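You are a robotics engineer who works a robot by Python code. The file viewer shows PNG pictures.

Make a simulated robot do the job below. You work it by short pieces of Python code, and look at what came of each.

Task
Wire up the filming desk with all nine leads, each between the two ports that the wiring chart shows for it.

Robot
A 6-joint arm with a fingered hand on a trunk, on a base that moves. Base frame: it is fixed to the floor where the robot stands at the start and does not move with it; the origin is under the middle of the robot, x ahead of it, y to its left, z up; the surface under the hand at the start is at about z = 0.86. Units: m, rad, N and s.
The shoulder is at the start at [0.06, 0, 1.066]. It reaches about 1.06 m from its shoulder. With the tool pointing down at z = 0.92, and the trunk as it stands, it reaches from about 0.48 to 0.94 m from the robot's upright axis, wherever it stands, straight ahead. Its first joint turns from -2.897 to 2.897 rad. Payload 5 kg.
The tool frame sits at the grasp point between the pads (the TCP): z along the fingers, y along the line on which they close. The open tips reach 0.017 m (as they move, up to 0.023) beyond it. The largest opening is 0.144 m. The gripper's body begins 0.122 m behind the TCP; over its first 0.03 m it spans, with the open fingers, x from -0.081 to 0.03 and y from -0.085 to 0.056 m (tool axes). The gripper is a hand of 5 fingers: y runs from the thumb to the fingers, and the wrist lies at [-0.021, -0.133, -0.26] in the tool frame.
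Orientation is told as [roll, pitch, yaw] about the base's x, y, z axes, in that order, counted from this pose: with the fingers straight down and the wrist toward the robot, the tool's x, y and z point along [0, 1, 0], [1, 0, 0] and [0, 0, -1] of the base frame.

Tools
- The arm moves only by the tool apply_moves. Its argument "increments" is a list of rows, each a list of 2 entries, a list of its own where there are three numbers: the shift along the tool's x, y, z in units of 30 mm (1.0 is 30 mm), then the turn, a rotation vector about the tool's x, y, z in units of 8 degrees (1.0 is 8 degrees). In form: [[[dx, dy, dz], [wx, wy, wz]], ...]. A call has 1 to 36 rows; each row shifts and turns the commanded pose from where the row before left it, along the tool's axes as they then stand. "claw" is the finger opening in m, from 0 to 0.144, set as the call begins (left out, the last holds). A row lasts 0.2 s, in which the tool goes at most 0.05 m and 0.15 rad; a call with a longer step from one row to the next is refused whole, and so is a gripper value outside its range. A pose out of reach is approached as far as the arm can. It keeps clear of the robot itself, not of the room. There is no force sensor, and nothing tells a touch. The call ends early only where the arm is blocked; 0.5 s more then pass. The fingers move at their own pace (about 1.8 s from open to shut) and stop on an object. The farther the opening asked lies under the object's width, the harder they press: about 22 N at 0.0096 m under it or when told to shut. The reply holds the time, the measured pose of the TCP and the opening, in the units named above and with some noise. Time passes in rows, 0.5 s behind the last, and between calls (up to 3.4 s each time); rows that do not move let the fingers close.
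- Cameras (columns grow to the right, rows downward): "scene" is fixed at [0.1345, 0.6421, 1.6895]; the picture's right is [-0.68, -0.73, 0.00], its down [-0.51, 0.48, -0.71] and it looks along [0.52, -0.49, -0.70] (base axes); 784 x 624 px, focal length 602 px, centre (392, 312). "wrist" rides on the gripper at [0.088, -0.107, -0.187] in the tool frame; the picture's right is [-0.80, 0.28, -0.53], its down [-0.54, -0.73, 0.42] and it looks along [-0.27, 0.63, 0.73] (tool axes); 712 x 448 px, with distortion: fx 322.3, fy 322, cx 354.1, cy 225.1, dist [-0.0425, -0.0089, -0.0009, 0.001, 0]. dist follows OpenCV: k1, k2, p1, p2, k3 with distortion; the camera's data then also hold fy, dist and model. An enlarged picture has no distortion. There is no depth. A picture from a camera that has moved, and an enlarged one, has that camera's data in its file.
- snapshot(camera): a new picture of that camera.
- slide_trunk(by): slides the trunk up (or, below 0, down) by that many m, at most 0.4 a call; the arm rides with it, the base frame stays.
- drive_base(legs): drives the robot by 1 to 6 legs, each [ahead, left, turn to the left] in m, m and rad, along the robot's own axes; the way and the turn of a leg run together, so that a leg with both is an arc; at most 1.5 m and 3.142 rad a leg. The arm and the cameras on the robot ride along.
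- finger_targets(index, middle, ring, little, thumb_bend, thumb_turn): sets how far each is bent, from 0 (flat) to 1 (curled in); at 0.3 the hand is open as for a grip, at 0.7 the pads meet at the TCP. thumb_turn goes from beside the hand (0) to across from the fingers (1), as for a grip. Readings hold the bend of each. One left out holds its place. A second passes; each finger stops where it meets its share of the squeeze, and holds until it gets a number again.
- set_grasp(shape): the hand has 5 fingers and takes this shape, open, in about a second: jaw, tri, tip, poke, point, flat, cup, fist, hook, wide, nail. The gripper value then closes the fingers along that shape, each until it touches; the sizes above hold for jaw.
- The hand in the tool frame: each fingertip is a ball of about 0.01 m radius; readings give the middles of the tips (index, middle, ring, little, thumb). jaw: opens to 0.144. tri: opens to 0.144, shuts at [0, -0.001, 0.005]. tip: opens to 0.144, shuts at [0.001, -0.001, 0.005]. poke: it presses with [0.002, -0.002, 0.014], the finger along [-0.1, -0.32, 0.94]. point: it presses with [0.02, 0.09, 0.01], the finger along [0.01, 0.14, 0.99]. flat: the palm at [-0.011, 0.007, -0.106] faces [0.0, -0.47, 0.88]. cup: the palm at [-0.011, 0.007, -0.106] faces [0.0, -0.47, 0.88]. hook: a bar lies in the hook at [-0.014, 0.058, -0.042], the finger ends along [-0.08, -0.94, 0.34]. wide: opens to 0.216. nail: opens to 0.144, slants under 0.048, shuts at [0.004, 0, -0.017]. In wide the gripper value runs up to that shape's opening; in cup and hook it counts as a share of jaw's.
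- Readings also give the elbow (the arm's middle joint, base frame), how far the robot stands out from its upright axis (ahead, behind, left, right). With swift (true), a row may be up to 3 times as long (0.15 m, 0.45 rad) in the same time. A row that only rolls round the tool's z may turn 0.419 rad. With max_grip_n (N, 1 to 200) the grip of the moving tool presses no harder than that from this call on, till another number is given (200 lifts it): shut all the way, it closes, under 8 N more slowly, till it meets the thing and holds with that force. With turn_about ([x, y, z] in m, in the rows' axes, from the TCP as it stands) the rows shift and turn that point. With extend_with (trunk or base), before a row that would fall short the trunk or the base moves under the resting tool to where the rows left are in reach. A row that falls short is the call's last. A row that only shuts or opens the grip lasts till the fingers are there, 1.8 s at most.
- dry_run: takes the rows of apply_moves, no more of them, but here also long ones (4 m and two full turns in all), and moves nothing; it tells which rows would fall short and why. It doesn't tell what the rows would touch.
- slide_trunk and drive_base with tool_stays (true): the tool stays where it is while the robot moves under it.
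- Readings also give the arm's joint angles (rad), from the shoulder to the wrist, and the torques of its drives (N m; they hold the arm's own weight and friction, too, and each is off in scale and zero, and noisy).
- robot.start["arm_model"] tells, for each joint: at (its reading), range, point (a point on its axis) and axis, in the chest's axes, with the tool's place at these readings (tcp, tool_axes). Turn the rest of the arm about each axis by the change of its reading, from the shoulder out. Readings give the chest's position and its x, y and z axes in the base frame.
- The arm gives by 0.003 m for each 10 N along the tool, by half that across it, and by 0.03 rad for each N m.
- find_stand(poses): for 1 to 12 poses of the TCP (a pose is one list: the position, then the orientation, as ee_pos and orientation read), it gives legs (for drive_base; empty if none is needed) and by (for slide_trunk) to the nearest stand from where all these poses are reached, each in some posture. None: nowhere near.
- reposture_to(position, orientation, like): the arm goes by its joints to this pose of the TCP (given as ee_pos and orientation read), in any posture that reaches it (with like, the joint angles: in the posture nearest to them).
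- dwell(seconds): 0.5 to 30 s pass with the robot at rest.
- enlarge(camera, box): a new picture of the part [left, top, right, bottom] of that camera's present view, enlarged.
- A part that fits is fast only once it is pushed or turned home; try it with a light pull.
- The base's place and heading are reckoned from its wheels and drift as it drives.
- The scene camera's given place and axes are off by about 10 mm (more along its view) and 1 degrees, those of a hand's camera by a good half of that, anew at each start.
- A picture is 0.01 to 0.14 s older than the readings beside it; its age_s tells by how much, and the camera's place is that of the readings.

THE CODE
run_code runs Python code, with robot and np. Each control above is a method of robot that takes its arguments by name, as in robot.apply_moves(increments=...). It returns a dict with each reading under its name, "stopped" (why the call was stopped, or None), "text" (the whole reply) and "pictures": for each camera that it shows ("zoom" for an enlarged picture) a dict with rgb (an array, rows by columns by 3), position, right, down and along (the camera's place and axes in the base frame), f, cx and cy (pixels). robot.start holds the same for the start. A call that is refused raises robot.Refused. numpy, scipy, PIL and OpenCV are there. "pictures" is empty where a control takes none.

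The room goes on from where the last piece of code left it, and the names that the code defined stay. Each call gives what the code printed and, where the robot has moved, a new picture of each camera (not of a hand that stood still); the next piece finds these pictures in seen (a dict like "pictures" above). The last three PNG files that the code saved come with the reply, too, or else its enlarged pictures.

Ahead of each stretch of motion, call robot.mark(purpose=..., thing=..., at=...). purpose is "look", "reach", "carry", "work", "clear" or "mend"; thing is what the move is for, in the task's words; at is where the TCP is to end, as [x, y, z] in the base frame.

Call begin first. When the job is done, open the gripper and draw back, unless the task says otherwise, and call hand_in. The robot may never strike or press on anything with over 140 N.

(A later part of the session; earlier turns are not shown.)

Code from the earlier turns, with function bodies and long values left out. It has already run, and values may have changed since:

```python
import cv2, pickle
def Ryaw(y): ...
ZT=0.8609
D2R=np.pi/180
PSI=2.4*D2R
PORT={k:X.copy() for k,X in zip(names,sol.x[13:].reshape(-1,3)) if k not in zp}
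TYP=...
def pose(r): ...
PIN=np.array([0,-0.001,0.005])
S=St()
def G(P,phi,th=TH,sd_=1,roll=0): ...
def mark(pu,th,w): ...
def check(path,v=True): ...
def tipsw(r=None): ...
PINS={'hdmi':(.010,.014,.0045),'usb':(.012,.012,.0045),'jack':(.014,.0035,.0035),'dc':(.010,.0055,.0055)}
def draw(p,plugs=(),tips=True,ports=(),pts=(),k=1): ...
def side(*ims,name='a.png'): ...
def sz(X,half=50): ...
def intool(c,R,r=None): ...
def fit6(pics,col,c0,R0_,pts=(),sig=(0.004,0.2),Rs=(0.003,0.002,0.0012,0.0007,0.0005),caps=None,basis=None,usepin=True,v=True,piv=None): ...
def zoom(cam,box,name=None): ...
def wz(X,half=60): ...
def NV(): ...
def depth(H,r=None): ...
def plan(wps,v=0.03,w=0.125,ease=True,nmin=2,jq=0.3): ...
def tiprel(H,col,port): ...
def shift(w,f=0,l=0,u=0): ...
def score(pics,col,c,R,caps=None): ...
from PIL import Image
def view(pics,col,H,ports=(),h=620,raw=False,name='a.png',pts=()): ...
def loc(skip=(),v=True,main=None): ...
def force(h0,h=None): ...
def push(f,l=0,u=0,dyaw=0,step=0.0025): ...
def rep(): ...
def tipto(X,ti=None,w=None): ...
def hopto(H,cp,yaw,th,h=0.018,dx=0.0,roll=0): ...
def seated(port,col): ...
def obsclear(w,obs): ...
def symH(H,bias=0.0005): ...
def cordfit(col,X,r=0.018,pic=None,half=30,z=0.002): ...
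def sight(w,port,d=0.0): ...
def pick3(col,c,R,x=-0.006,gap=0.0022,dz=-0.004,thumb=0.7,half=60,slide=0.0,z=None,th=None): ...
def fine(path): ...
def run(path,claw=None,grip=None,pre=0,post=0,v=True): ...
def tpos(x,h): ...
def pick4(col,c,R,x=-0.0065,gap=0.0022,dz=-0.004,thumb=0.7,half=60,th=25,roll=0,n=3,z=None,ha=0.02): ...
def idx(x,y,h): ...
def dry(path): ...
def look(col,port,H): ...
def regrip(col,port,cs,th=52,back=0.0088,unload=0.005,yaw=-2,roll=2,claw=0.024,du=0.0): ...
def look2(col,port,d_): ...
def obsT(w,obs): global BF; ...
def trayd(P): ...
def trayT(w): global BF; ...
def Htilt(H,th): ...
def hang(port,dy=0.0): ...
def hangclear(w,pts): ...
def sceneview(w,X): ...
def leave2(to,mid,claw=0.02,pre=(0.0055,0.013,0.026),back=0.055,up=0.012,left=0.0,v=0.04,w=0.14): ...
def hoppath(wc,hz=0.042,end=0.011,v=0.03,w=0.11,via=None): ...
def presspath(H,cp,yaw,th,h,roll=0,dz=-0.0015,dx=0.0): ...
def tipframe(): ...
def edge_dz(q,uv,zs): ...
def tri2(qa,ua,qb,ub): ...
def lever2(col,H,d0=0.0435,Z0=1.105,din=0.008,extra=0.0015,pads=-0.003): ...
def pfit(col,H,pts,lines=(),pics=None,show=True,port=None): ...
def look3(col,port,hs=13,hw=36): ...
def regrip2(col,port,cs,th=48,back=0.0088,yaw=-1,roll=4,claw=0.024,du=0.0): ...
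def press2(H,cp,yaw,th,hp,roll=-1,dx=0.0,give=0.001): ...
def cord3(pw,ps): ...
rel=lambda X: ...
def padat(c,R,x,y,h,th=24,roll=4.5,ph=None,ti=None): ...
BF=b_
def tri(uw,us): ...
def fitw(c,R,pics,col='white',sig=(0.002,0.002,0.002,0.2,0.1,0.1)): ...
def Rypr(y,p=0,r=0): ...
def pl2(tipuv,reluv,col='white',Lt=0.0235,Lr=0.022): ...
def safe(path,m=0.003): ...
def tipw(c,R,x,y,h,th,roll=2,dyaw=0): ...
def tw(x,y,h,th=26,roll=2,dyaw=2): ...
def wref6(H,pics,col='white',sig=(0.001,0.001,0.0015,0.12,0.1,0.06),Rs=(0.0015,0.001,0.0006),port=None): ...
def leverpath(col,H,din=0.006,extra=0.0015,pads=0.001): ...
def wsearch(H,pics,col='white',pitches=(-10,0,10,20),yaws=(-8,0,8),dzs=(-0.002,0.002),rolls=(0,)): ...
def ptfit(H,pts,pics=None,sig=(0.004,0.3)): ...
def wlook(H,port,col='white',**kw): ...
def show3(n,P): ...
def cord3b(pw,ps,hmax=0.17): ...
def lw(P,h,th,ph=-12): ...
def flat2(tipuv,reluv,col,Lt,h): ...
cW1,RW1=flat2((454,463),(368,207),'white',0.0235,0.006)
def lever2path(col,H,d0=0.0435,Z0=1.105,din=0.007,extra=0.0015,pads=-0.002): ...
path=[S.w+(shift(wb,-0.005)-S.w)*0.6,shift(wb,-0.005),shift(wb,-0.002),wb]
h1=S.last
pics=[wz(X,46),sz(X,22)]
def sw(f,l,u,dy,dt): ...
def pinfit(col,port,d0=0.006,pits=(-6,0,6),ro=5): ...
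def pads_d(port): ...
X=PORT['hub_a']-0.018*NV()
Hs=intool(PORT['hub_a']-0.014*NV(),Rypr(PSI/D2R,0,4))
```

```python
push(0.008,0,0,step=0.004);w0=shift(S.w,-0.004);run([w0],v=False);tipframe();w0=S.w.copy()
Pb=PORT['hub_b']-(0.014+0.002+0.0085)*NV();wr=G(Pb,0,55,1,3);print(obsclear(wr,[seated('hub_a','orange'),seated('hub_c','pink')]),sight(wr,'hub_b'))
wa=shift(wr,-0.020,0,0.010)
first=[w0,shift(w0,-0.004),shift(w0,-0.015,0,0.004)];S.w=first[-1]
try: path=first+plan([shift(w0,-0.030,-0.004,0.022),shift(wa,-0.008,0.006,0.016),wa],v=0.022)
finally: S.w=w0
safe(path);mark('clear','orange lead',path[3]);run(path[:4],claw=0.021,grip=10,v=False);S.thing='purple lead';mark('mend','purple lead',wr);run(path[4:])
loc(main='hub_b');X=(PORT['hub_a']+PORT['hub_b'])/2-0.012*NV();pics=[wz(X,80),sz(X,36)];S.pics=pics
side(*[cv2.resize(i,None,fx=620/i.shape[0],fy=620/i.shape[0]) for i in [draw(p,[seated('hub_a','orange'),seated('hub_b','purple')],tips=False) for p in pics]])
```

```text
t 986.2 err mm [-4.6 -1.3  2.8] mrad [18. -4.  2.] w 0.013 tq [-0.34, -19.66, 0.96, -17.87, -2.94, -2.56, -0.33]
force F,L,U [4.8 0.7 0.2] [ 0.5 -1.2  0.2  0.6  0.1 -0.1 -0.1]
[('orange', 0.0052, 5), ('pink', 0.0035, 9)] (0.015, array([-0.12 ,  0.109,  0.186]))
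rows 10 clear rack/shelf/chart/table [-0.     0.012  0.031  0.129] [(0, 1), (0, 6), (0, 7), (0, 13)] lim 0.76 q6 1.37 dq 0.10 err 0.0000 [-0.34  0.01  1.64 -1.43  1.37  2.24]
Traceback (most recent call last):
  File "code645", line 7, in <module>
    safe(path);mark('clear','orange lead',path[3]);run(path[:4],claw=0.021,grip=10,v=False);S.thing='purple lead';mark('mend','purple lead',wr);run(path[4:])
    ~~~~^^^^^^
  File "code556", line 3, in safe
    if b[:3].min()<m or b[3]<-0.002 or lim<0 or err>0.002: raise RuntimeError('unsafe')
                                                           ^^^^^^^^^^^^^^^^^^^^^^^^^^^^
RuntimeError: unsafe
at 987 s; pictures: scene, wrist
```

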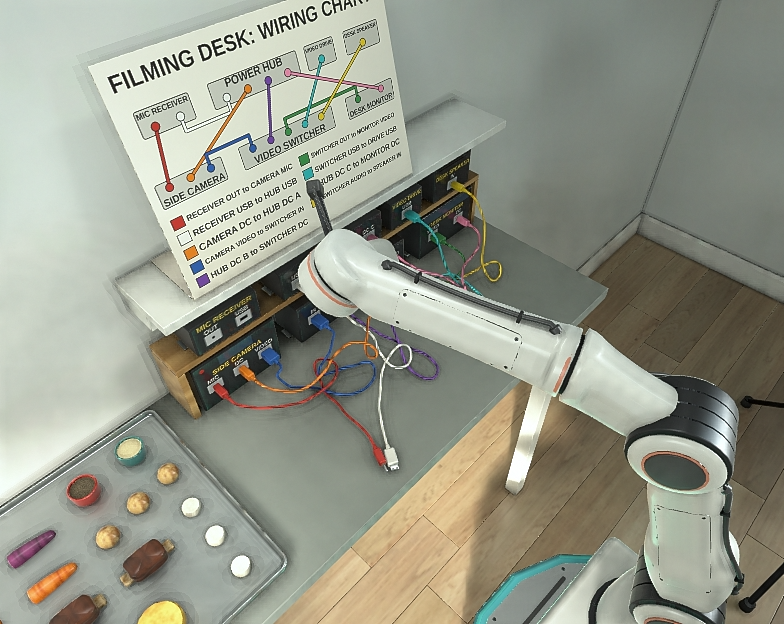

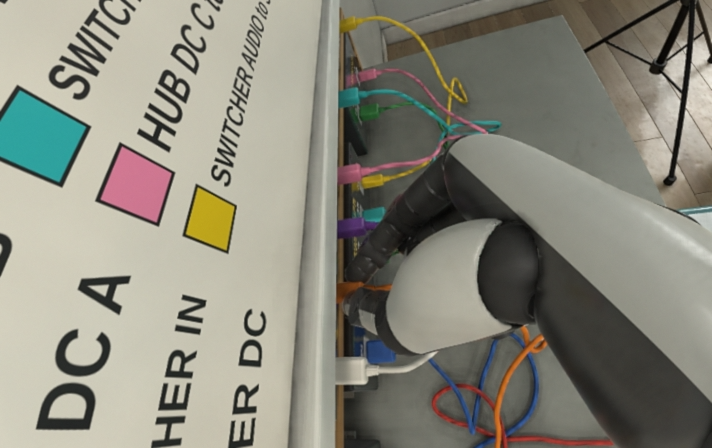

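```python
first=[shift(w0,-0.0035),shift(w0,-0.008),shift(w0,-0.018,0,0.004)];S.w=first[-1]
try: path=first+plan([shift(w0,-0.031,-0.004,0.022),shift(wa,-0.008,0.006,0.016),wa],v=0.022)
finally: S.w=w0
safe(path,0.002);mark('clear','orange lead',path[3]);run(path[:4],claw=0.021,grip=10,v=False);S.thing='purple lead';mark('mend','purple lead',wr);run(path[4:])
loc(main='hub_b');X=(PORT['hub_a']+PORT['hub_b'])/2-0.012*NV();pics=[wz(X,80),sz(X,36)];S.pics=pics
side(*[cv2.resize(i,None,fx=620/i.shape[0],fy=620/i.shape[0]) for i in [draw(p,[seated('hub_a','orange'),seated('hub_b','purple')],tips=False) for p in pics]])
```

```text
rows 10 clear rack/shelf/chart/table [0.003 0.014 0.035 0.129] [(0, 1), (0, 6), (0, 7), (0, 13)] lim 0.76 q6 1.37 dq 0.10 err 0.0000 [-0.34  0.01  1.64 -1.43  1.37  2.24]
t 989.9 err mm [-1.8 -0.2  0.9] mrad [16.  0.  8.] w 0.0226 tq [-0.73, -17.25, 0.8, -17.78, -3.16, -1.28, -0.41]
loc d [ 0.9 -0.7  1.7] [ 0.  2. -3.] +- [0.3 0.1 0.3] {'hub_a': 0.04, 'sw_dc': 0.02, 'hub_b': 0.0, 'hub_c': 0.03, 'drv_usb': 0.01}
at 990 s; pictures: scene, wrist, a.png
```

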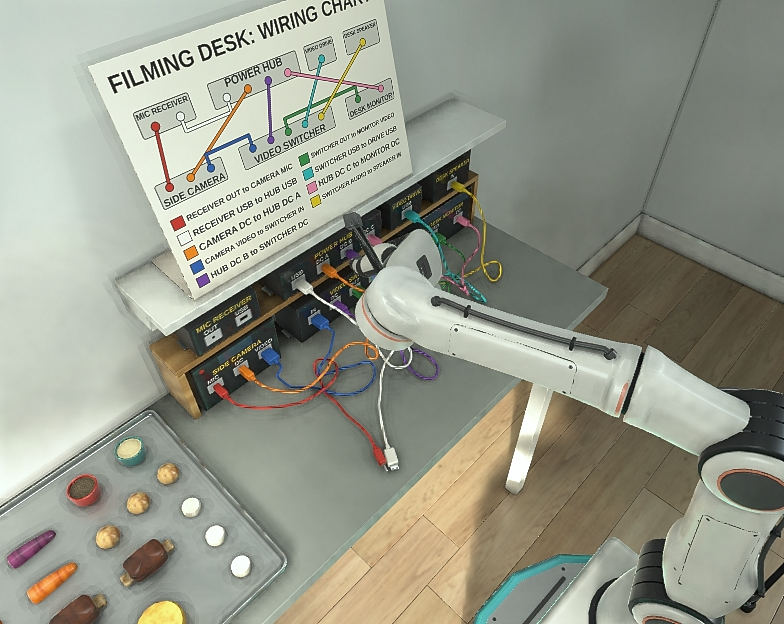

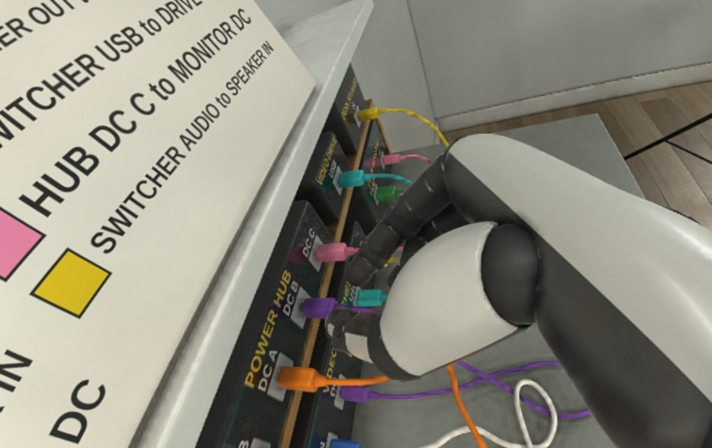

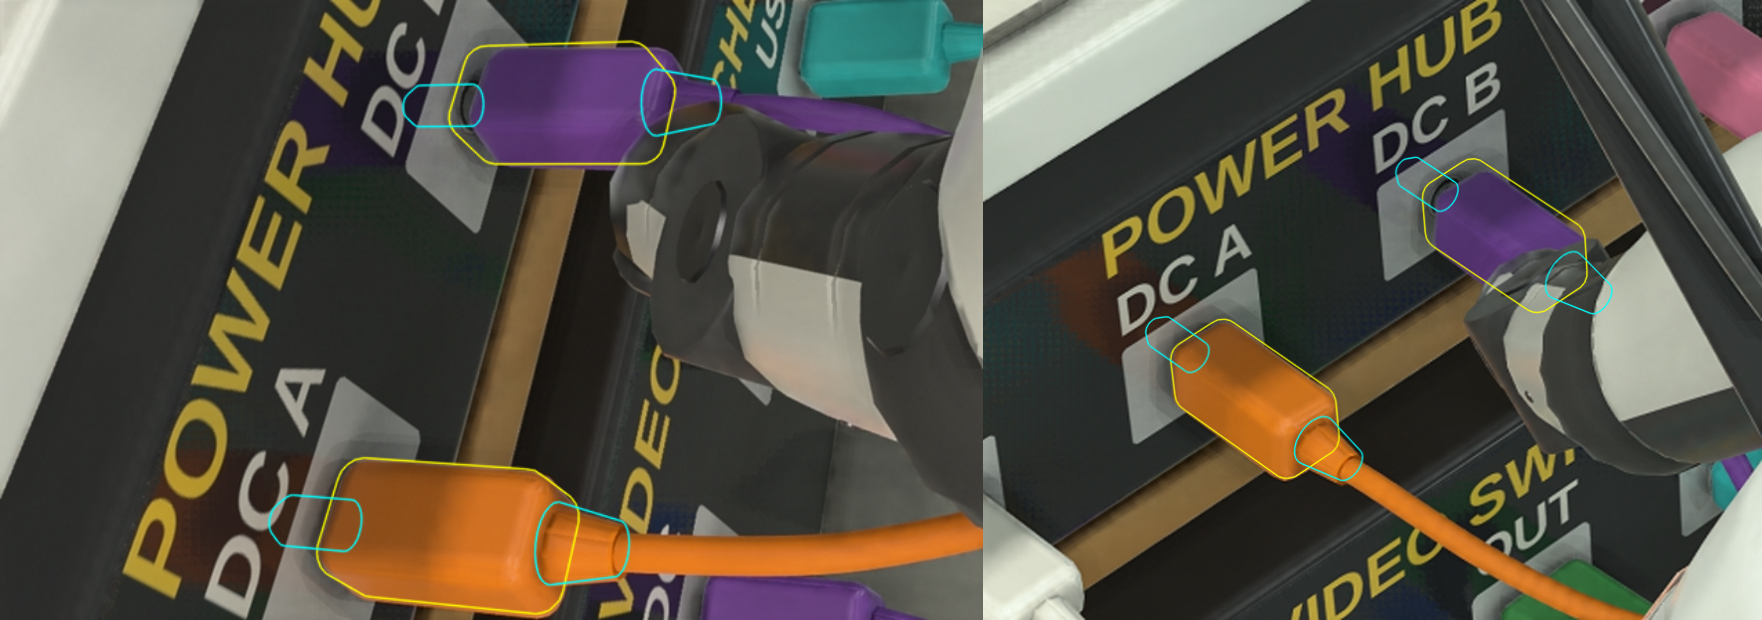

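```python
X=PORT['hub_b']-0.014*NV();pics=[wz(X,40),sz(X,18)];out=[]
for ro in(-20,-8,5,18):
    R=Rypr(PSI/D2R,-2,ro);L=0.0165;c,R=fit6(pics,'purple',PORT['hub_b']-L*R[:,0],R,sig=(0.002,0.0004,0.0004,0.2,0.08,0.08),piv=np.array([L,0,0]),usepin=False,v=False,Rs=(0.0015,0.001,0.0006,0.0004));out.append((score(pics,'purple',c,R),c,R))
sc,cP,RP=max(out,key=lambda o:o[0]);H=intool(cP,RP);print([round(float(o[0]),2) for o in out],*tiprel(H,'purple','hub_b'));view(pics,'purple',H,['hub_b'])
```

```text
[0.8, 0.8, 0.8, 0.82] [7.25 0.04 0.32] [ 2.4 -4.1  3.4]
at 990 s; pictures: a.png
```

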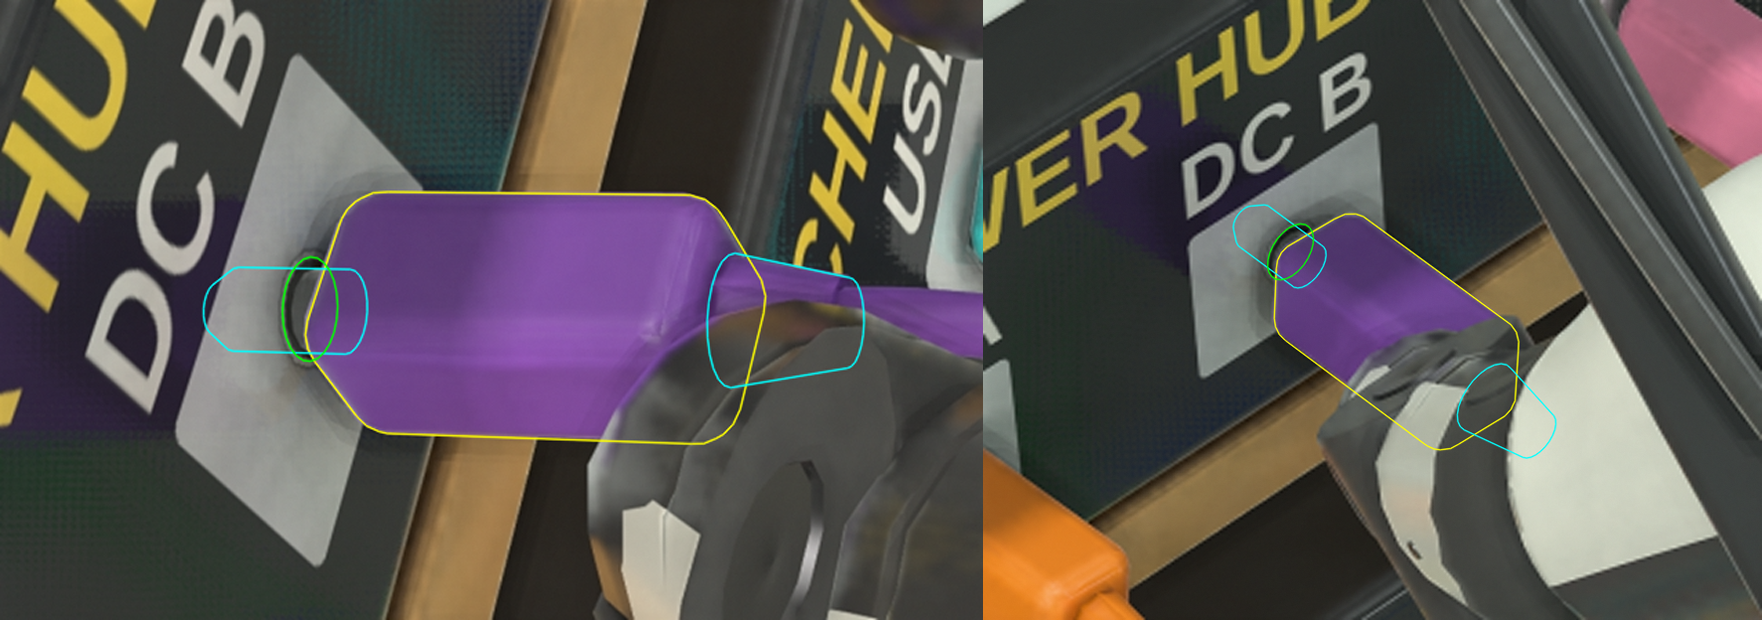

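```python
Pp_=cP+RP@np.array([-0.0092,0,0]);wr=G(Pp_,0,57,1,3);e=pose(S.last)[0]-S.p;print(e);wr[:3]-=e*np.array([1,1,1])
path=[S.w+(wr-S.w)*np.array([f,f,min(1,1.4*f),f,f,f,f]) for f in(0.4,0.75,1)];safe(path,0.002);print(obsclear(wr,[seated('hub_a','orange'),seated('hub_c','pink')]))
run(path);h1=S.last;r=run([S.w,S.w],claw=0,grip=28);print(force(h1)[0]);rep();H=pinfit('purple','hub_b',d0=0.0073,pits=(-5,0),ro=3)
```

```text
[-0.001  -0.0009  0.0026]
rows 3 clear rack/shelf/chart/table [0.012 0.045 0.064 0.116] [(2, 1), (2, 6), (2, 7), (2, 13)] lim 0.67 q6 1.32 dq 0.05 err 0.0000 [-0.33  0.05  1.64 -1.46  1.32  2.34]
[('orange', 0.0001, 5), ('pink', 0.0011, 9)]
t 991.0 err mm [-1.3  0.4  1.5] mrad [15. -3.  8.] w 0.0226 tq [0.31, -17.98, 0.39, -18.38, -3.12, -1.22, -0.29]
t 992.3 err mm [-2.  -1.6  1.1] mrad [17. -4.  7.] w 0.0107 tq [-0.9, -19.63, 1.28, -19.3, -3.5, -1.78, -0.35]
[0.2 1.8 2.2]
992.3 [0.0046, 0.0131, 0.0062] [0.0012, -0.015, 0.0026] [0.68, 0.96, 0.98, 0.99, 0.67, 1.0] F [-4.1  0.8  4.1] h [144.3 145.2] dist 28.5 0.0107
0.83 [ 7.03 -0.2  -0.07] [ 1.8  0.9 -0.3] tips in plug frame (mm) [[-8.0, -15.0, -2.2], [-10.2, 13.4, -1.1]]
0.83 [ 7.16 -0.16  0.04] [ 2.3 -0.  -0.8] tips in plug frame (mm) [[-8.3, -14.8, -1.9], [-10.2, 13.7, -0.6]]
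at 992 s; pictures: scene, wrist, a.png
```

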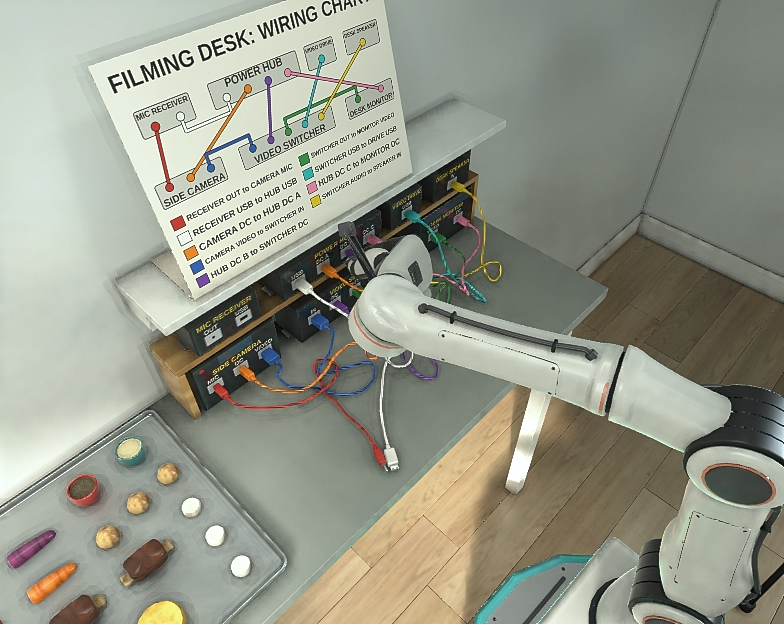

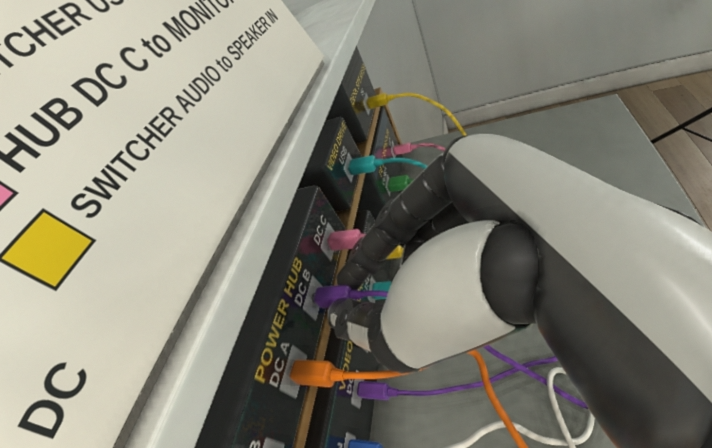

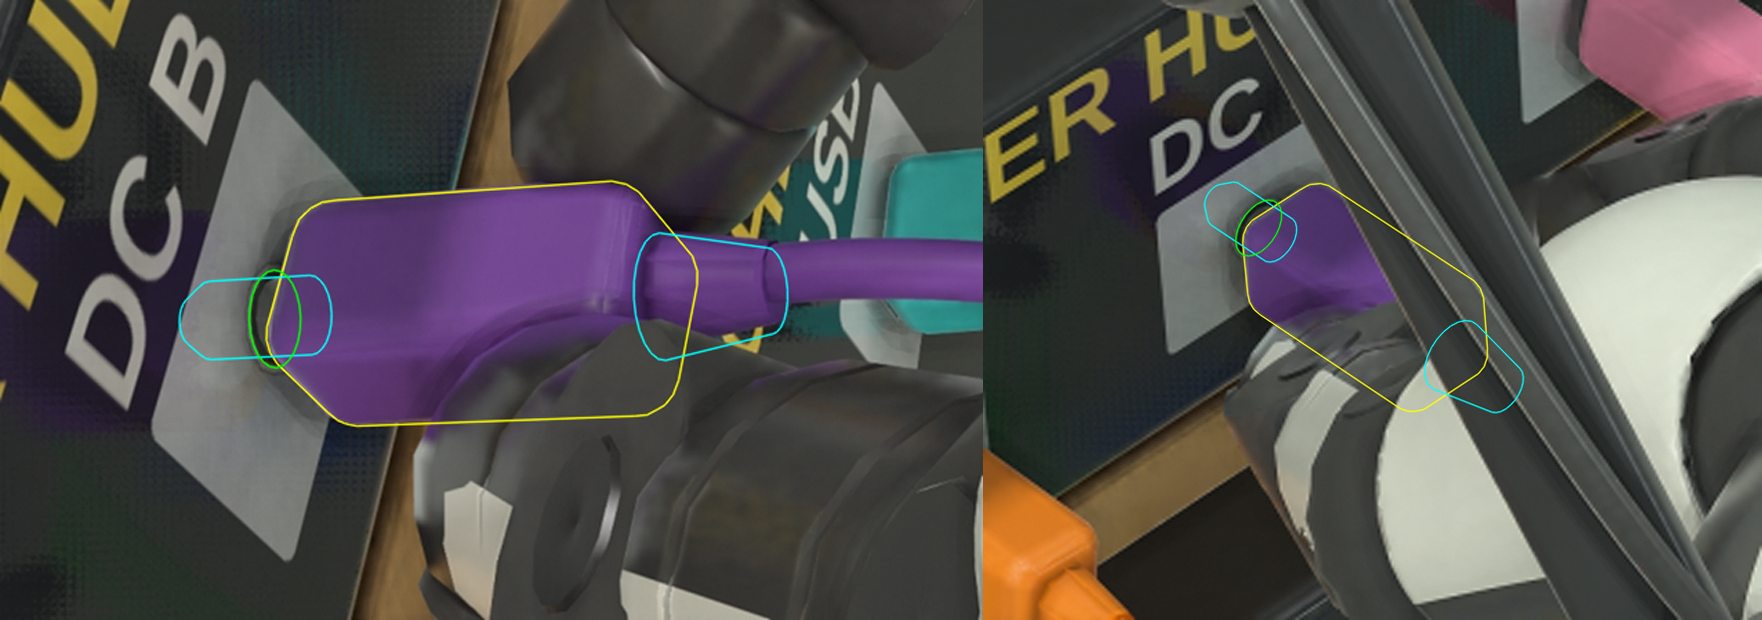

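```python
import inspect
S.thing='purple lead'
mark('mend','purple lead, plug in HUB DC B',shift(S.w,0.0075))
h1=S.last
r=push(0.0075)
H=pinfit('purple','hub_b',d0=(0.008,0.01))
```

```text
t 993.2 err mm [-6.6 -2.   1.4] mrad [18. -4.  5.] w 0.0096 tq [-1.17, -17.32, 0.73, -19.47, -3.75, -2.96, -0.15]
force F,L,U [ 8.  -0.2 -1.1] [-0.2  0.  -0.6  0.3 -0.   0.   0.1]
0.78 [ 7.67 -0.13 -0.15] [ 2.6  1.9 -3. ] tips in plug frame (mm) [[-8.7, -14.9, -2.1], [-9.4, 13.3, -2.0]]
0.77 [ 7.74 -0.07  0.02] [ 2.9  1.2 -3.3] tips in plug frame (mm) [[-8.8, -14.8, -2.0], [-9.5, 13.4, -1.7]]
0.77 [ 7.83 -0.09 -0.04] [ 3.1  0.8 -3.5] tips in plug frame (mm) [[-9.0, -14.6, -1.8], [-9.5, 13.5, -1.4]]
at 993 s; pictures: scene, wrist, a.png
```

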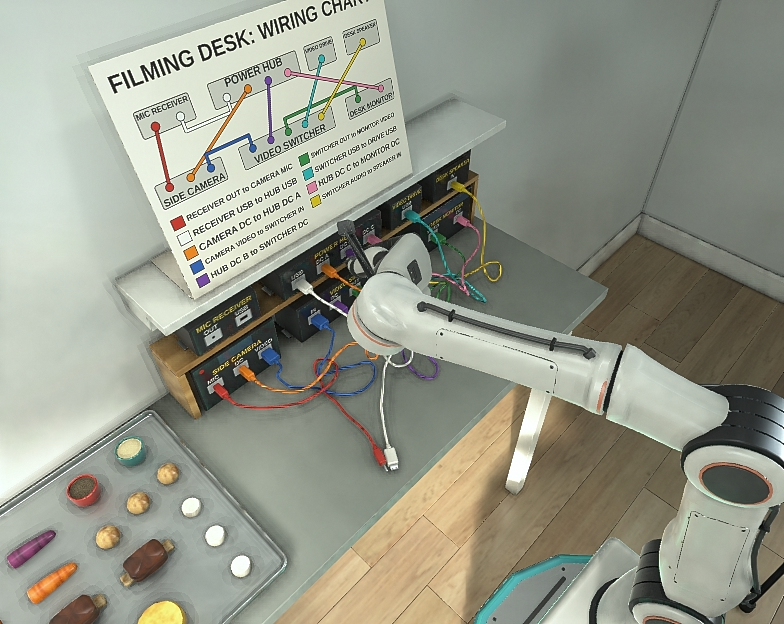

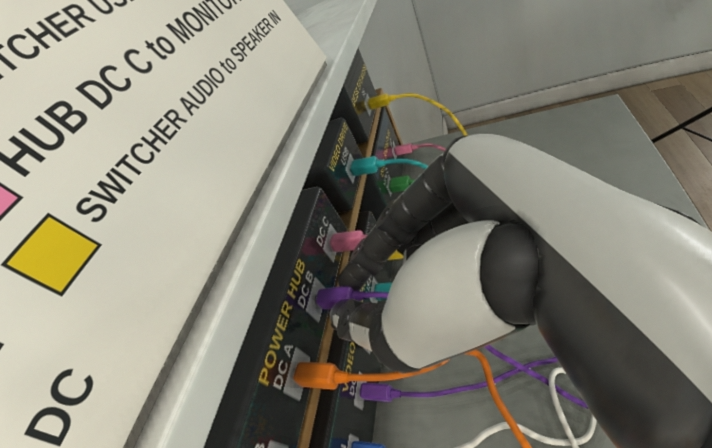

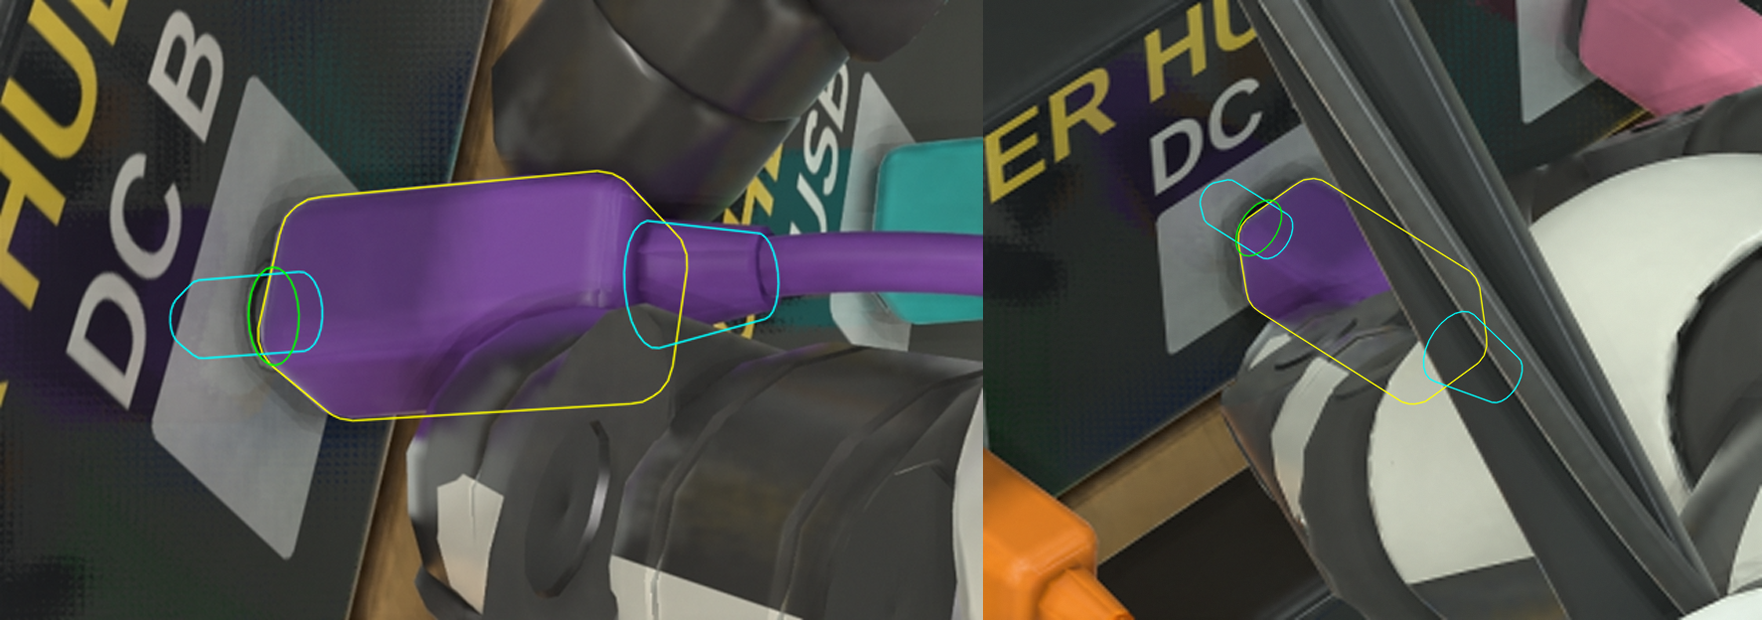

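```python
mark('mend','purple lead, plug in HUB DC B',shift(S.w,0.0045))
r=push(0.0045)
H=pinfit('purple','hub_b',d0=(0.008,0.01))
```

```text
t 993.9 err mm [-9.2  0.6  3.3] mrad [17. -4.  5.] w 0.0094 tq [-0.89, -14.83, 1.13, -19.01, -3.72, -3.33, -0.12]
force F,L,U [12.5 -1.  -3. ] [-0.5  0.4 -0.2  0.2 -0.1  0.1  0.2]
0.81 [ 9.5  -0.13 -0.2 ] [ 2.3  2.1 -3.4] tips in plug frame (mm) [[-8.6, -15.0, -3.5], [-9.1, 14.0, -1.9]]
0.81 [ 9.86 -0.01  0.09] [ 3.6 -0.1 -4.2] tips in plug frame (mm) [[-9.4, -14.4, -2.7], [-9.2, 14.5, -0.7]]
0.80 [ 9.51 -0.2  -0.32] [ 2.1  2.4 -3.4] tips in plug frame (mm) [[-8.6, -15.0, -3.6], [-9.1, 13.9, -2.0]]
at 994 s; pictures: scene, wrist, a.png
```

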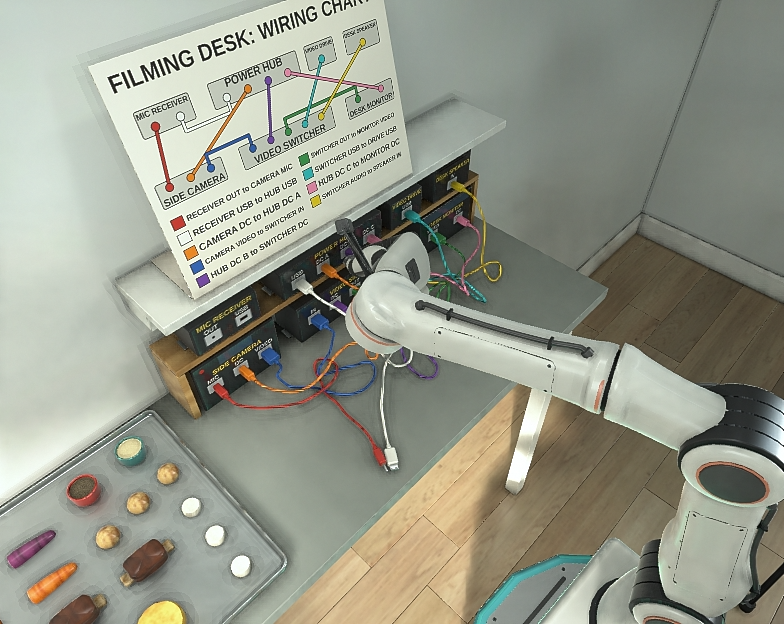

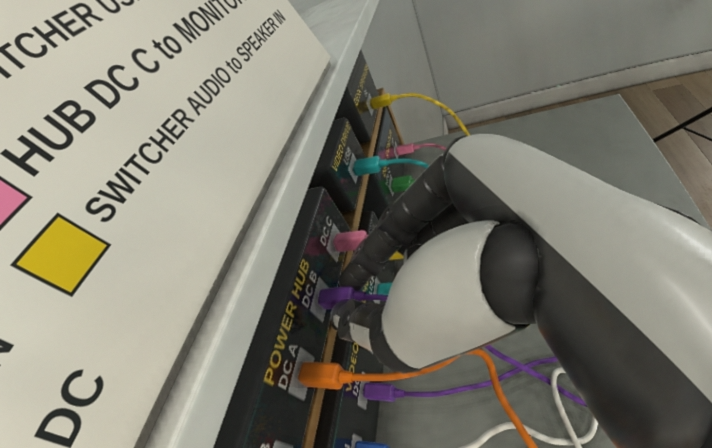

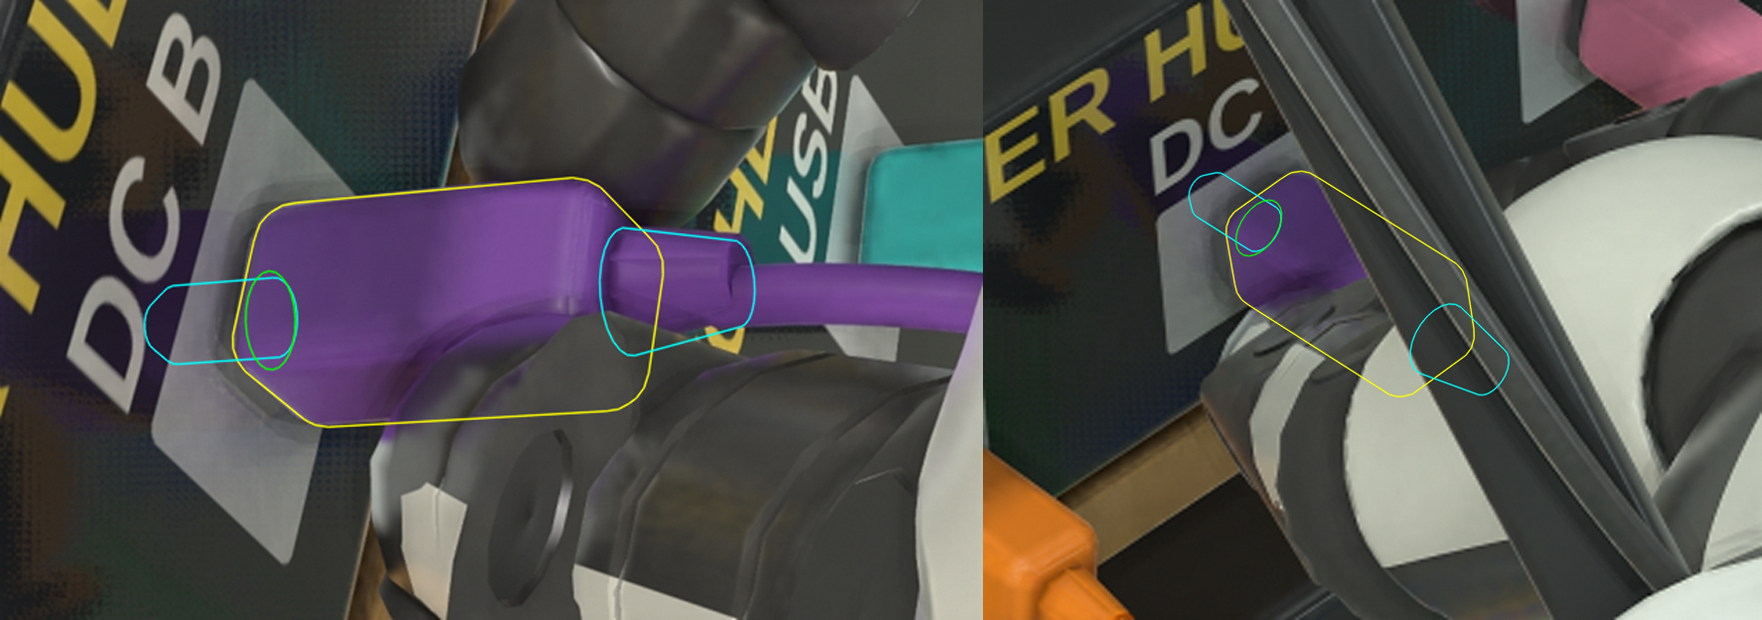

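```python
mark('work','purple lead, plug in HUB DC B',shift(S.w,0.0015))
r=push(0.0015)
H=pinfit('purple','hub_b',d0=(0.01,))
import shutil;shutil.copy('a.png','c.png')
mark('work','purple lead, light test pull',shift(S.w,-0.0135))
r=push(-0.0135,step=0.0035)
H=pinfit('purple','hub_b',d0=(0.008,0.01))
```

```text
t 994.5 err mm [-9.8 -0.9  3.8] mrad [18. -4.  5.] w 0.0095 tq [0.07, -14.58, 0.97, -20.02, -4.05, -3.66, -0.1]
force F,L,U [15.3 -2.2 -2.5] [-0.3  0.5 -0.3 -0.2 -0.   0.1  0.1]
0.83 [ 9.72 -0.28 -0.26] [ 0.8  1.5 -1.4] tips in plug frame (mm) [[-7.5, -14.2, -0.9], [-8.8, 13.0, -1.7]]
0.82 [ 9.85 -0.23 -0.08] [ 1.3  0.4 -1.5] tips in plug frame (mm) [[-7.7, -14.0, -0.5], [-8.8, 13.2, -1.2]]
0.81 [ 9.96 -0.14  0.17] [ 1.9 -1.  -1.5] tips in plug frame (mm) [[-8.0, -13.8, 0.1], [-8.8, 13.5, -0.6]]
t 995.5 err mm [1.9 0.5 1.1] mrad [14. -6. 12.] w 0.0095 tq [-0.35, -19.12, 0.85, -16.88, -2.52, -0.17, -0.49]
force F,L,U [-7.4 -0.6 -2.8] [ 0.   0.2 -0.4 -0.3  0.1  0.   0.1]
0.81 [ 9.48 -0.15  0.43] [ 1.5 -1.8 -3.7] tips in plug frame (mm) [[-6.8, -14.3, -0.5], [-10.8, 13.8, -0.9]]
0.80 [ 9.68 -0.17  0.36] [ 1.9 -2.2 -3.8] tips in plug frame (mm) [[-7.0, -14.1, -0.2], [-11.0, 14.0, -0.5]]
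0.80 [ 9.52 -0.26  0.12] [ 1.1 -0.8 -3.7] tips in plug frame (mm) [[-6.7, -14.4, -0.7], [-10.9, 13.7, -1.2]]
at 996 s; pictures: scene, wrist, c.png, a.png
```

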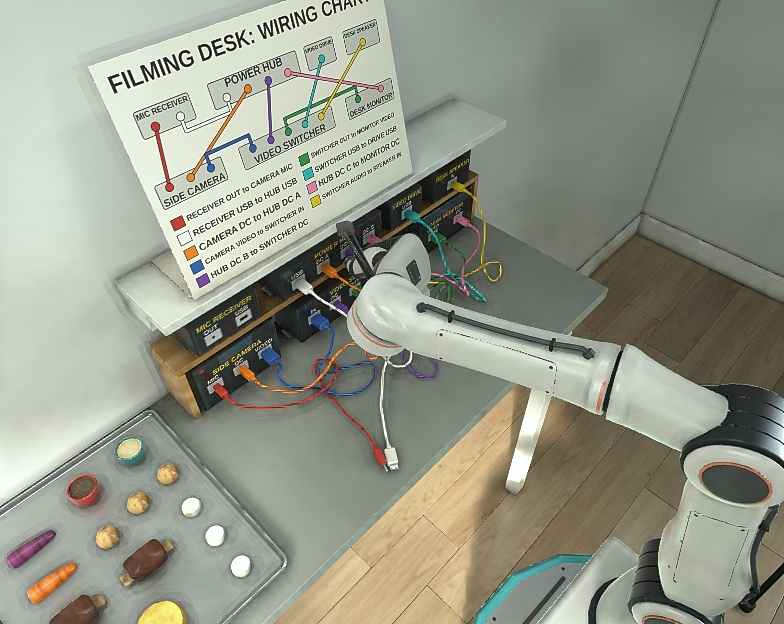

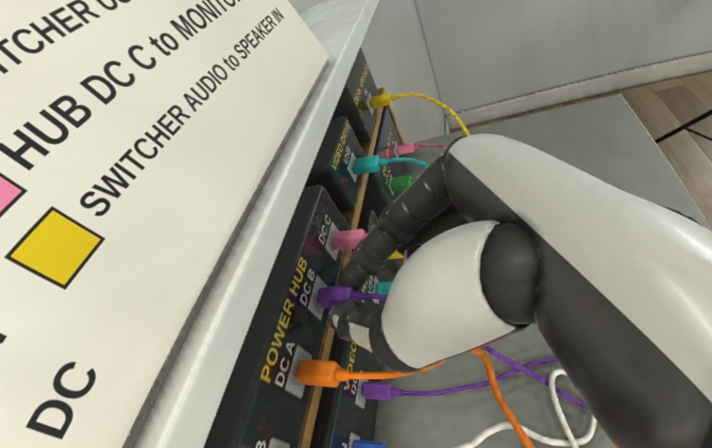

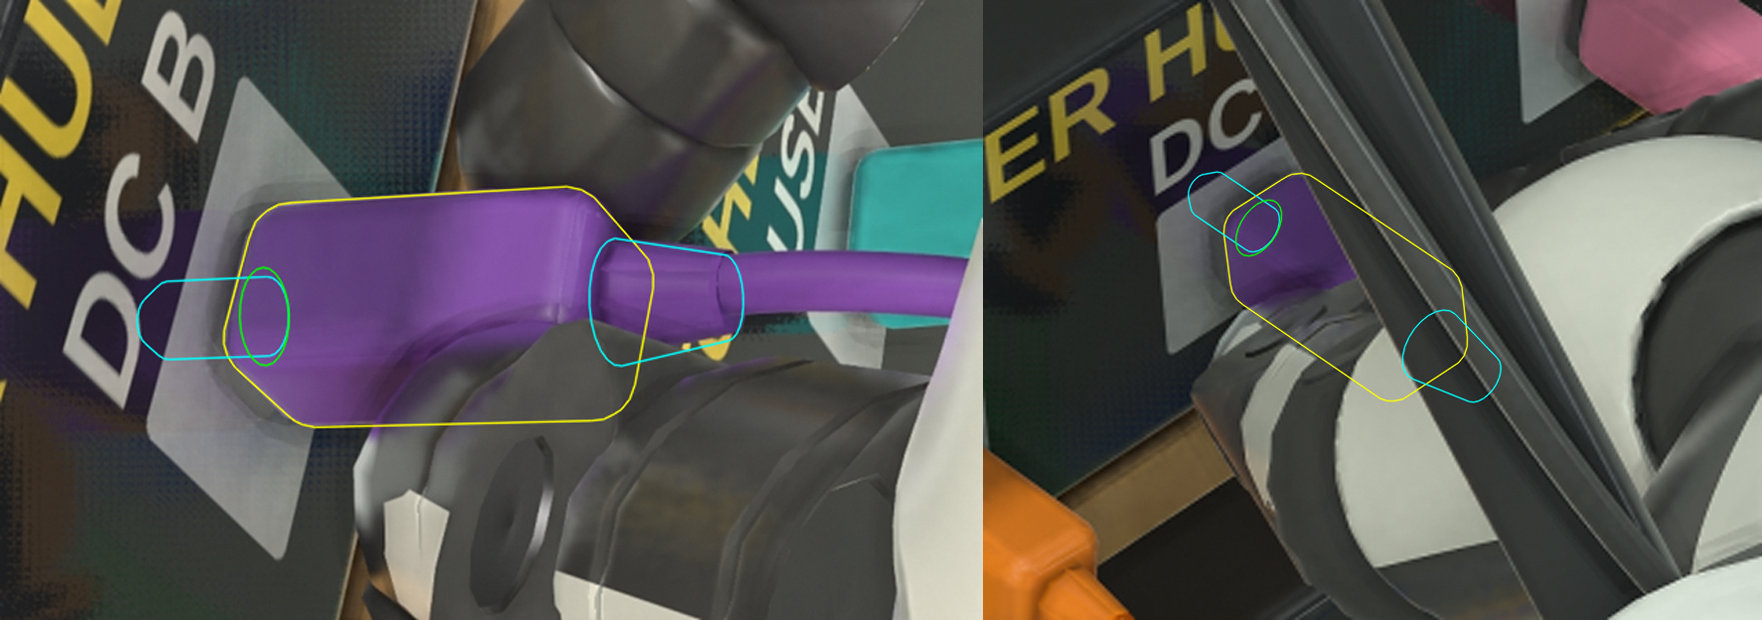

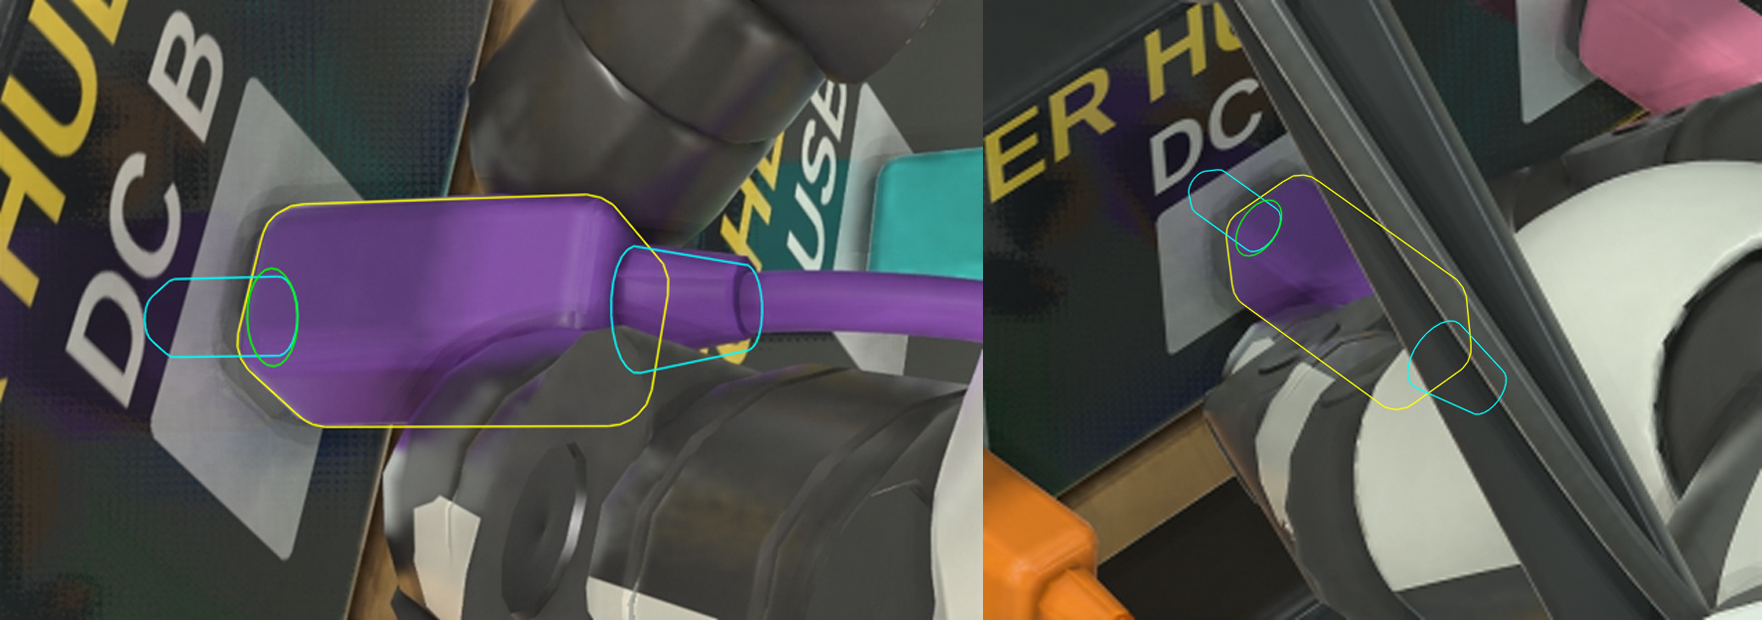

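```python
p=sz(np.array([0.475,0.327,0.868]),40);Image.fromarray(p['rgb']).save('a.png')
p=sz(np.array([0.58,0.30,0.88]),125);Image.fromarray(p['rgb']).save('b.png')
```

```text
at 996 s; pictures: a.png, b.png
```

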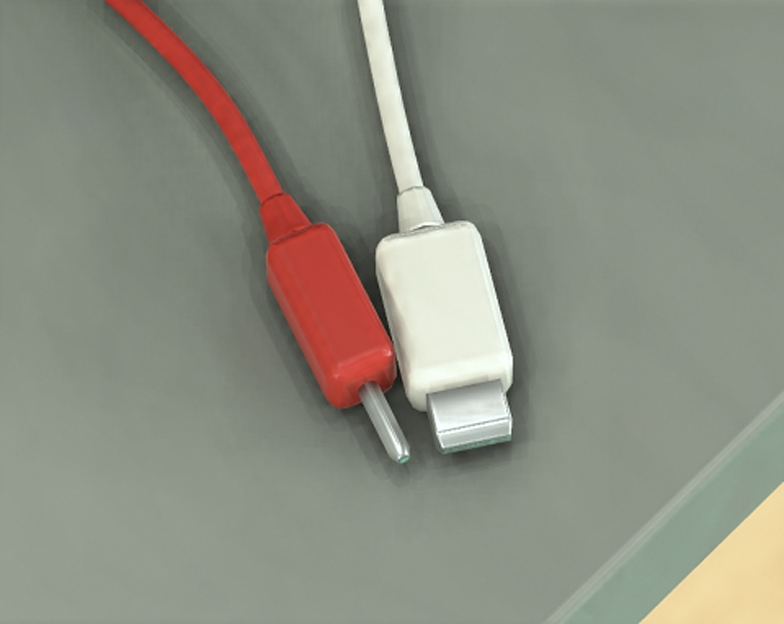

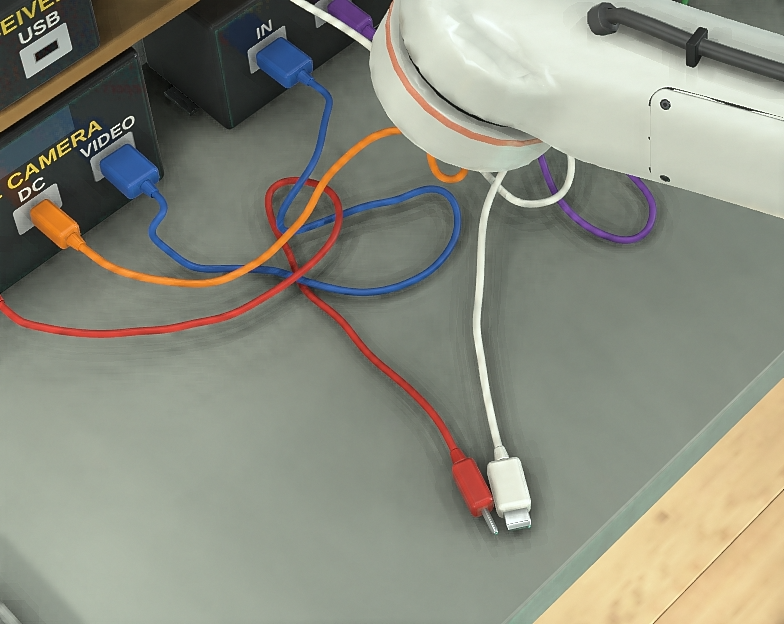

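```python
print(S.w,PIN,BF)
for ph,th in[(140,12),(140,20),(120,15)]:
    w=G([0.56,0.25,ZT+0.02],ph,th,1,2);print(ph,th);check([w])
```

```text
[ 0.729   0.1576  1.0034  0.     57.      1.      3.    ] [ 0.0015 -0.0012  0.0049] [[ 0.9993  0.0363 -0.0022]
 [-0.0363  0.9974 -0.0616]
 [ 0.      0.0617  0.9981]]
140 12
rows 1 clear rack/shelf/chart/table [0.089 0.106 0.124 0.03 ] [(0, 15), (0, 17), (0, 17), (0, 2)] lim 0.90 q6 1.46 dq 3.79 err 0.0000 [ 0.1   0.04  1.67  0.26  1.46 -1.45]
140 20
rows 1 clear rack/shelf/chart/table [0.081 0.101 0.107 0.029] [(0, 15), (0, 53), (0, 53), (0, 2)] lim 0.97 q6 1.59 dq 3.80 err 0.0000 [ 0.14  0.12  1.6   0.27  1.59 -1.46]
120 15
rows 1 clear rack/shelf/chart/table [0.105 0.133 0.149 0.03 ] [(0, 15), (0, 17), (0, 17), (0, 2)] lim 0.76 q6 1.20 dq 3.37 err 0.0000 [ 0.09 -0.09  1.81  0.3   1.2  -1.03]
at 996 s; pictures: none, as the robot has not moved
```

```python
mark('work','purple lead, plug in HUB DC B',shift(S.w,0.007))
r=push(0.007,step=0.0035)
to=G([0.548,0.255,ZT+0.115],140,14,1,2)
path=leave2(to,[G([0.60,0.175,1.045],22,42,1,3),G([0.555,0.22,1.02],85,22,1,2)],pre=(0.006,0.013,0.026),back=0.06,up=0.014)
safe(path[3:],0.002);dry(path)
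print(len(path))
```

```text
t 996.2 err mm [-3.4 -0.6  1.9] mrad [15. -4.  5.] w 0.0095 tq [-0.48, -17.62, 0.34, -19.53, -3.39, -1.85, -0.29]
force F,L,U [ 2.5 -0.8 -1.3] [-0.1  0.7 -0.9 -0.7  0.1  0.1  0.1]
rows 22 clear rack/shelf/chart/table [0.049 0.064 0.085 0.124] [(0, 1), (0, 5), (0, 6), (0, 13)] lim 0.67 q6 1.14 dq 0.22 err 0.0000 [ 0.11  0.05  1.43  0.13  1.72 -1.39]
dry: every row is in reach
25
at 996 s; pictures: scene, wrist
```

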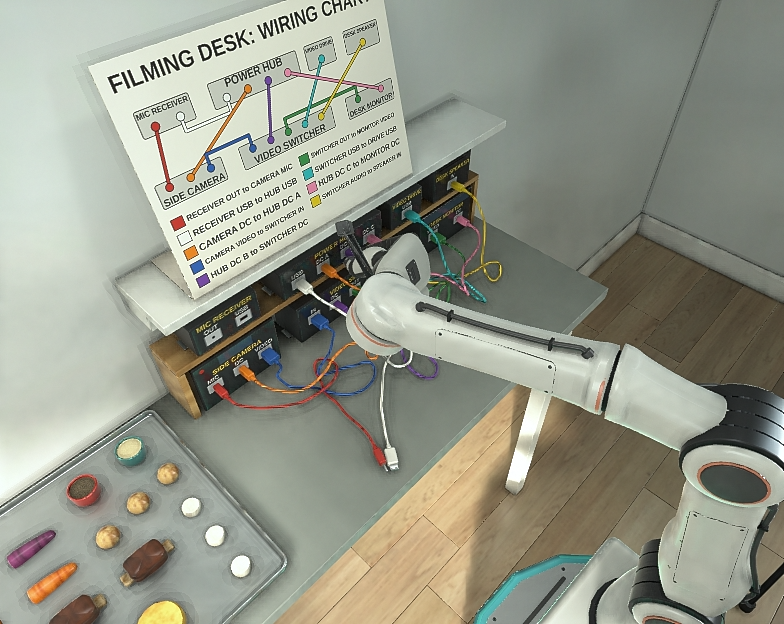

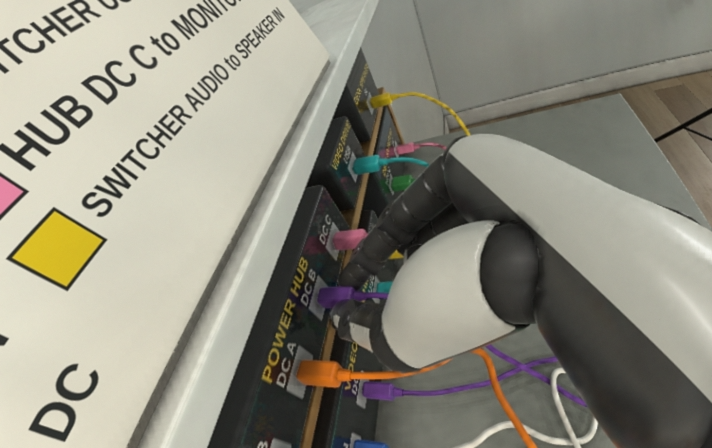

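```python
path=leave2(to,[G([0.60,0.175,1.045],22,42,1,3),G([0.555,0.22,1.02],85,22,1,2)],pre=(0.003,0.005,0.012,0.026),back=0.06,up=0.014)
safe(path[3:],0.002)
mark('clear','purple lead',path[5])
r=run(path[:6],claw=0.021)
S.thing='white lead'
mark('reach','white lead, by its cord',to)
r=run(path[6:])
X=np.array([0.57,0.24,ZT+0.02]);pics=[wz(X,150),sz(X,75)];view(pics,'white',intool(cW1,RW1),raw=True)
Image.fromarray(sz(PORT['hub_b']-0.02*NV(),55)['rgb']).save('b.png')
```

```text
rows 23 clear rack/shelf/chart/table [0.031 0.057 0.077 0.117] [(0, 1), (0, 6), (0, 6), (0, 13)] lim 0.66 q6 1.14 dq 0.22 err 0.0000 [ 0.11  0.05  1.43  0.13  1.72 -1.39]
t 997.8 err mm [-1.8 -1.4  1. ] mrad [12. -9.  7.] w 0.0211 tq [-0.43, -13.4, 0.32, -18.62, -3.19, -1.19, -0.39]
t 1002.3 err mm [-2.2 -2.7  2.1] mrad [14. -7.  9.] w 0.0211 tq [-0.69, -17.89, 1.15, -17.37, 2.49, 0.56, -0.17]
at 1002 s; pictures: scene, wrist, a.png, b.png
```

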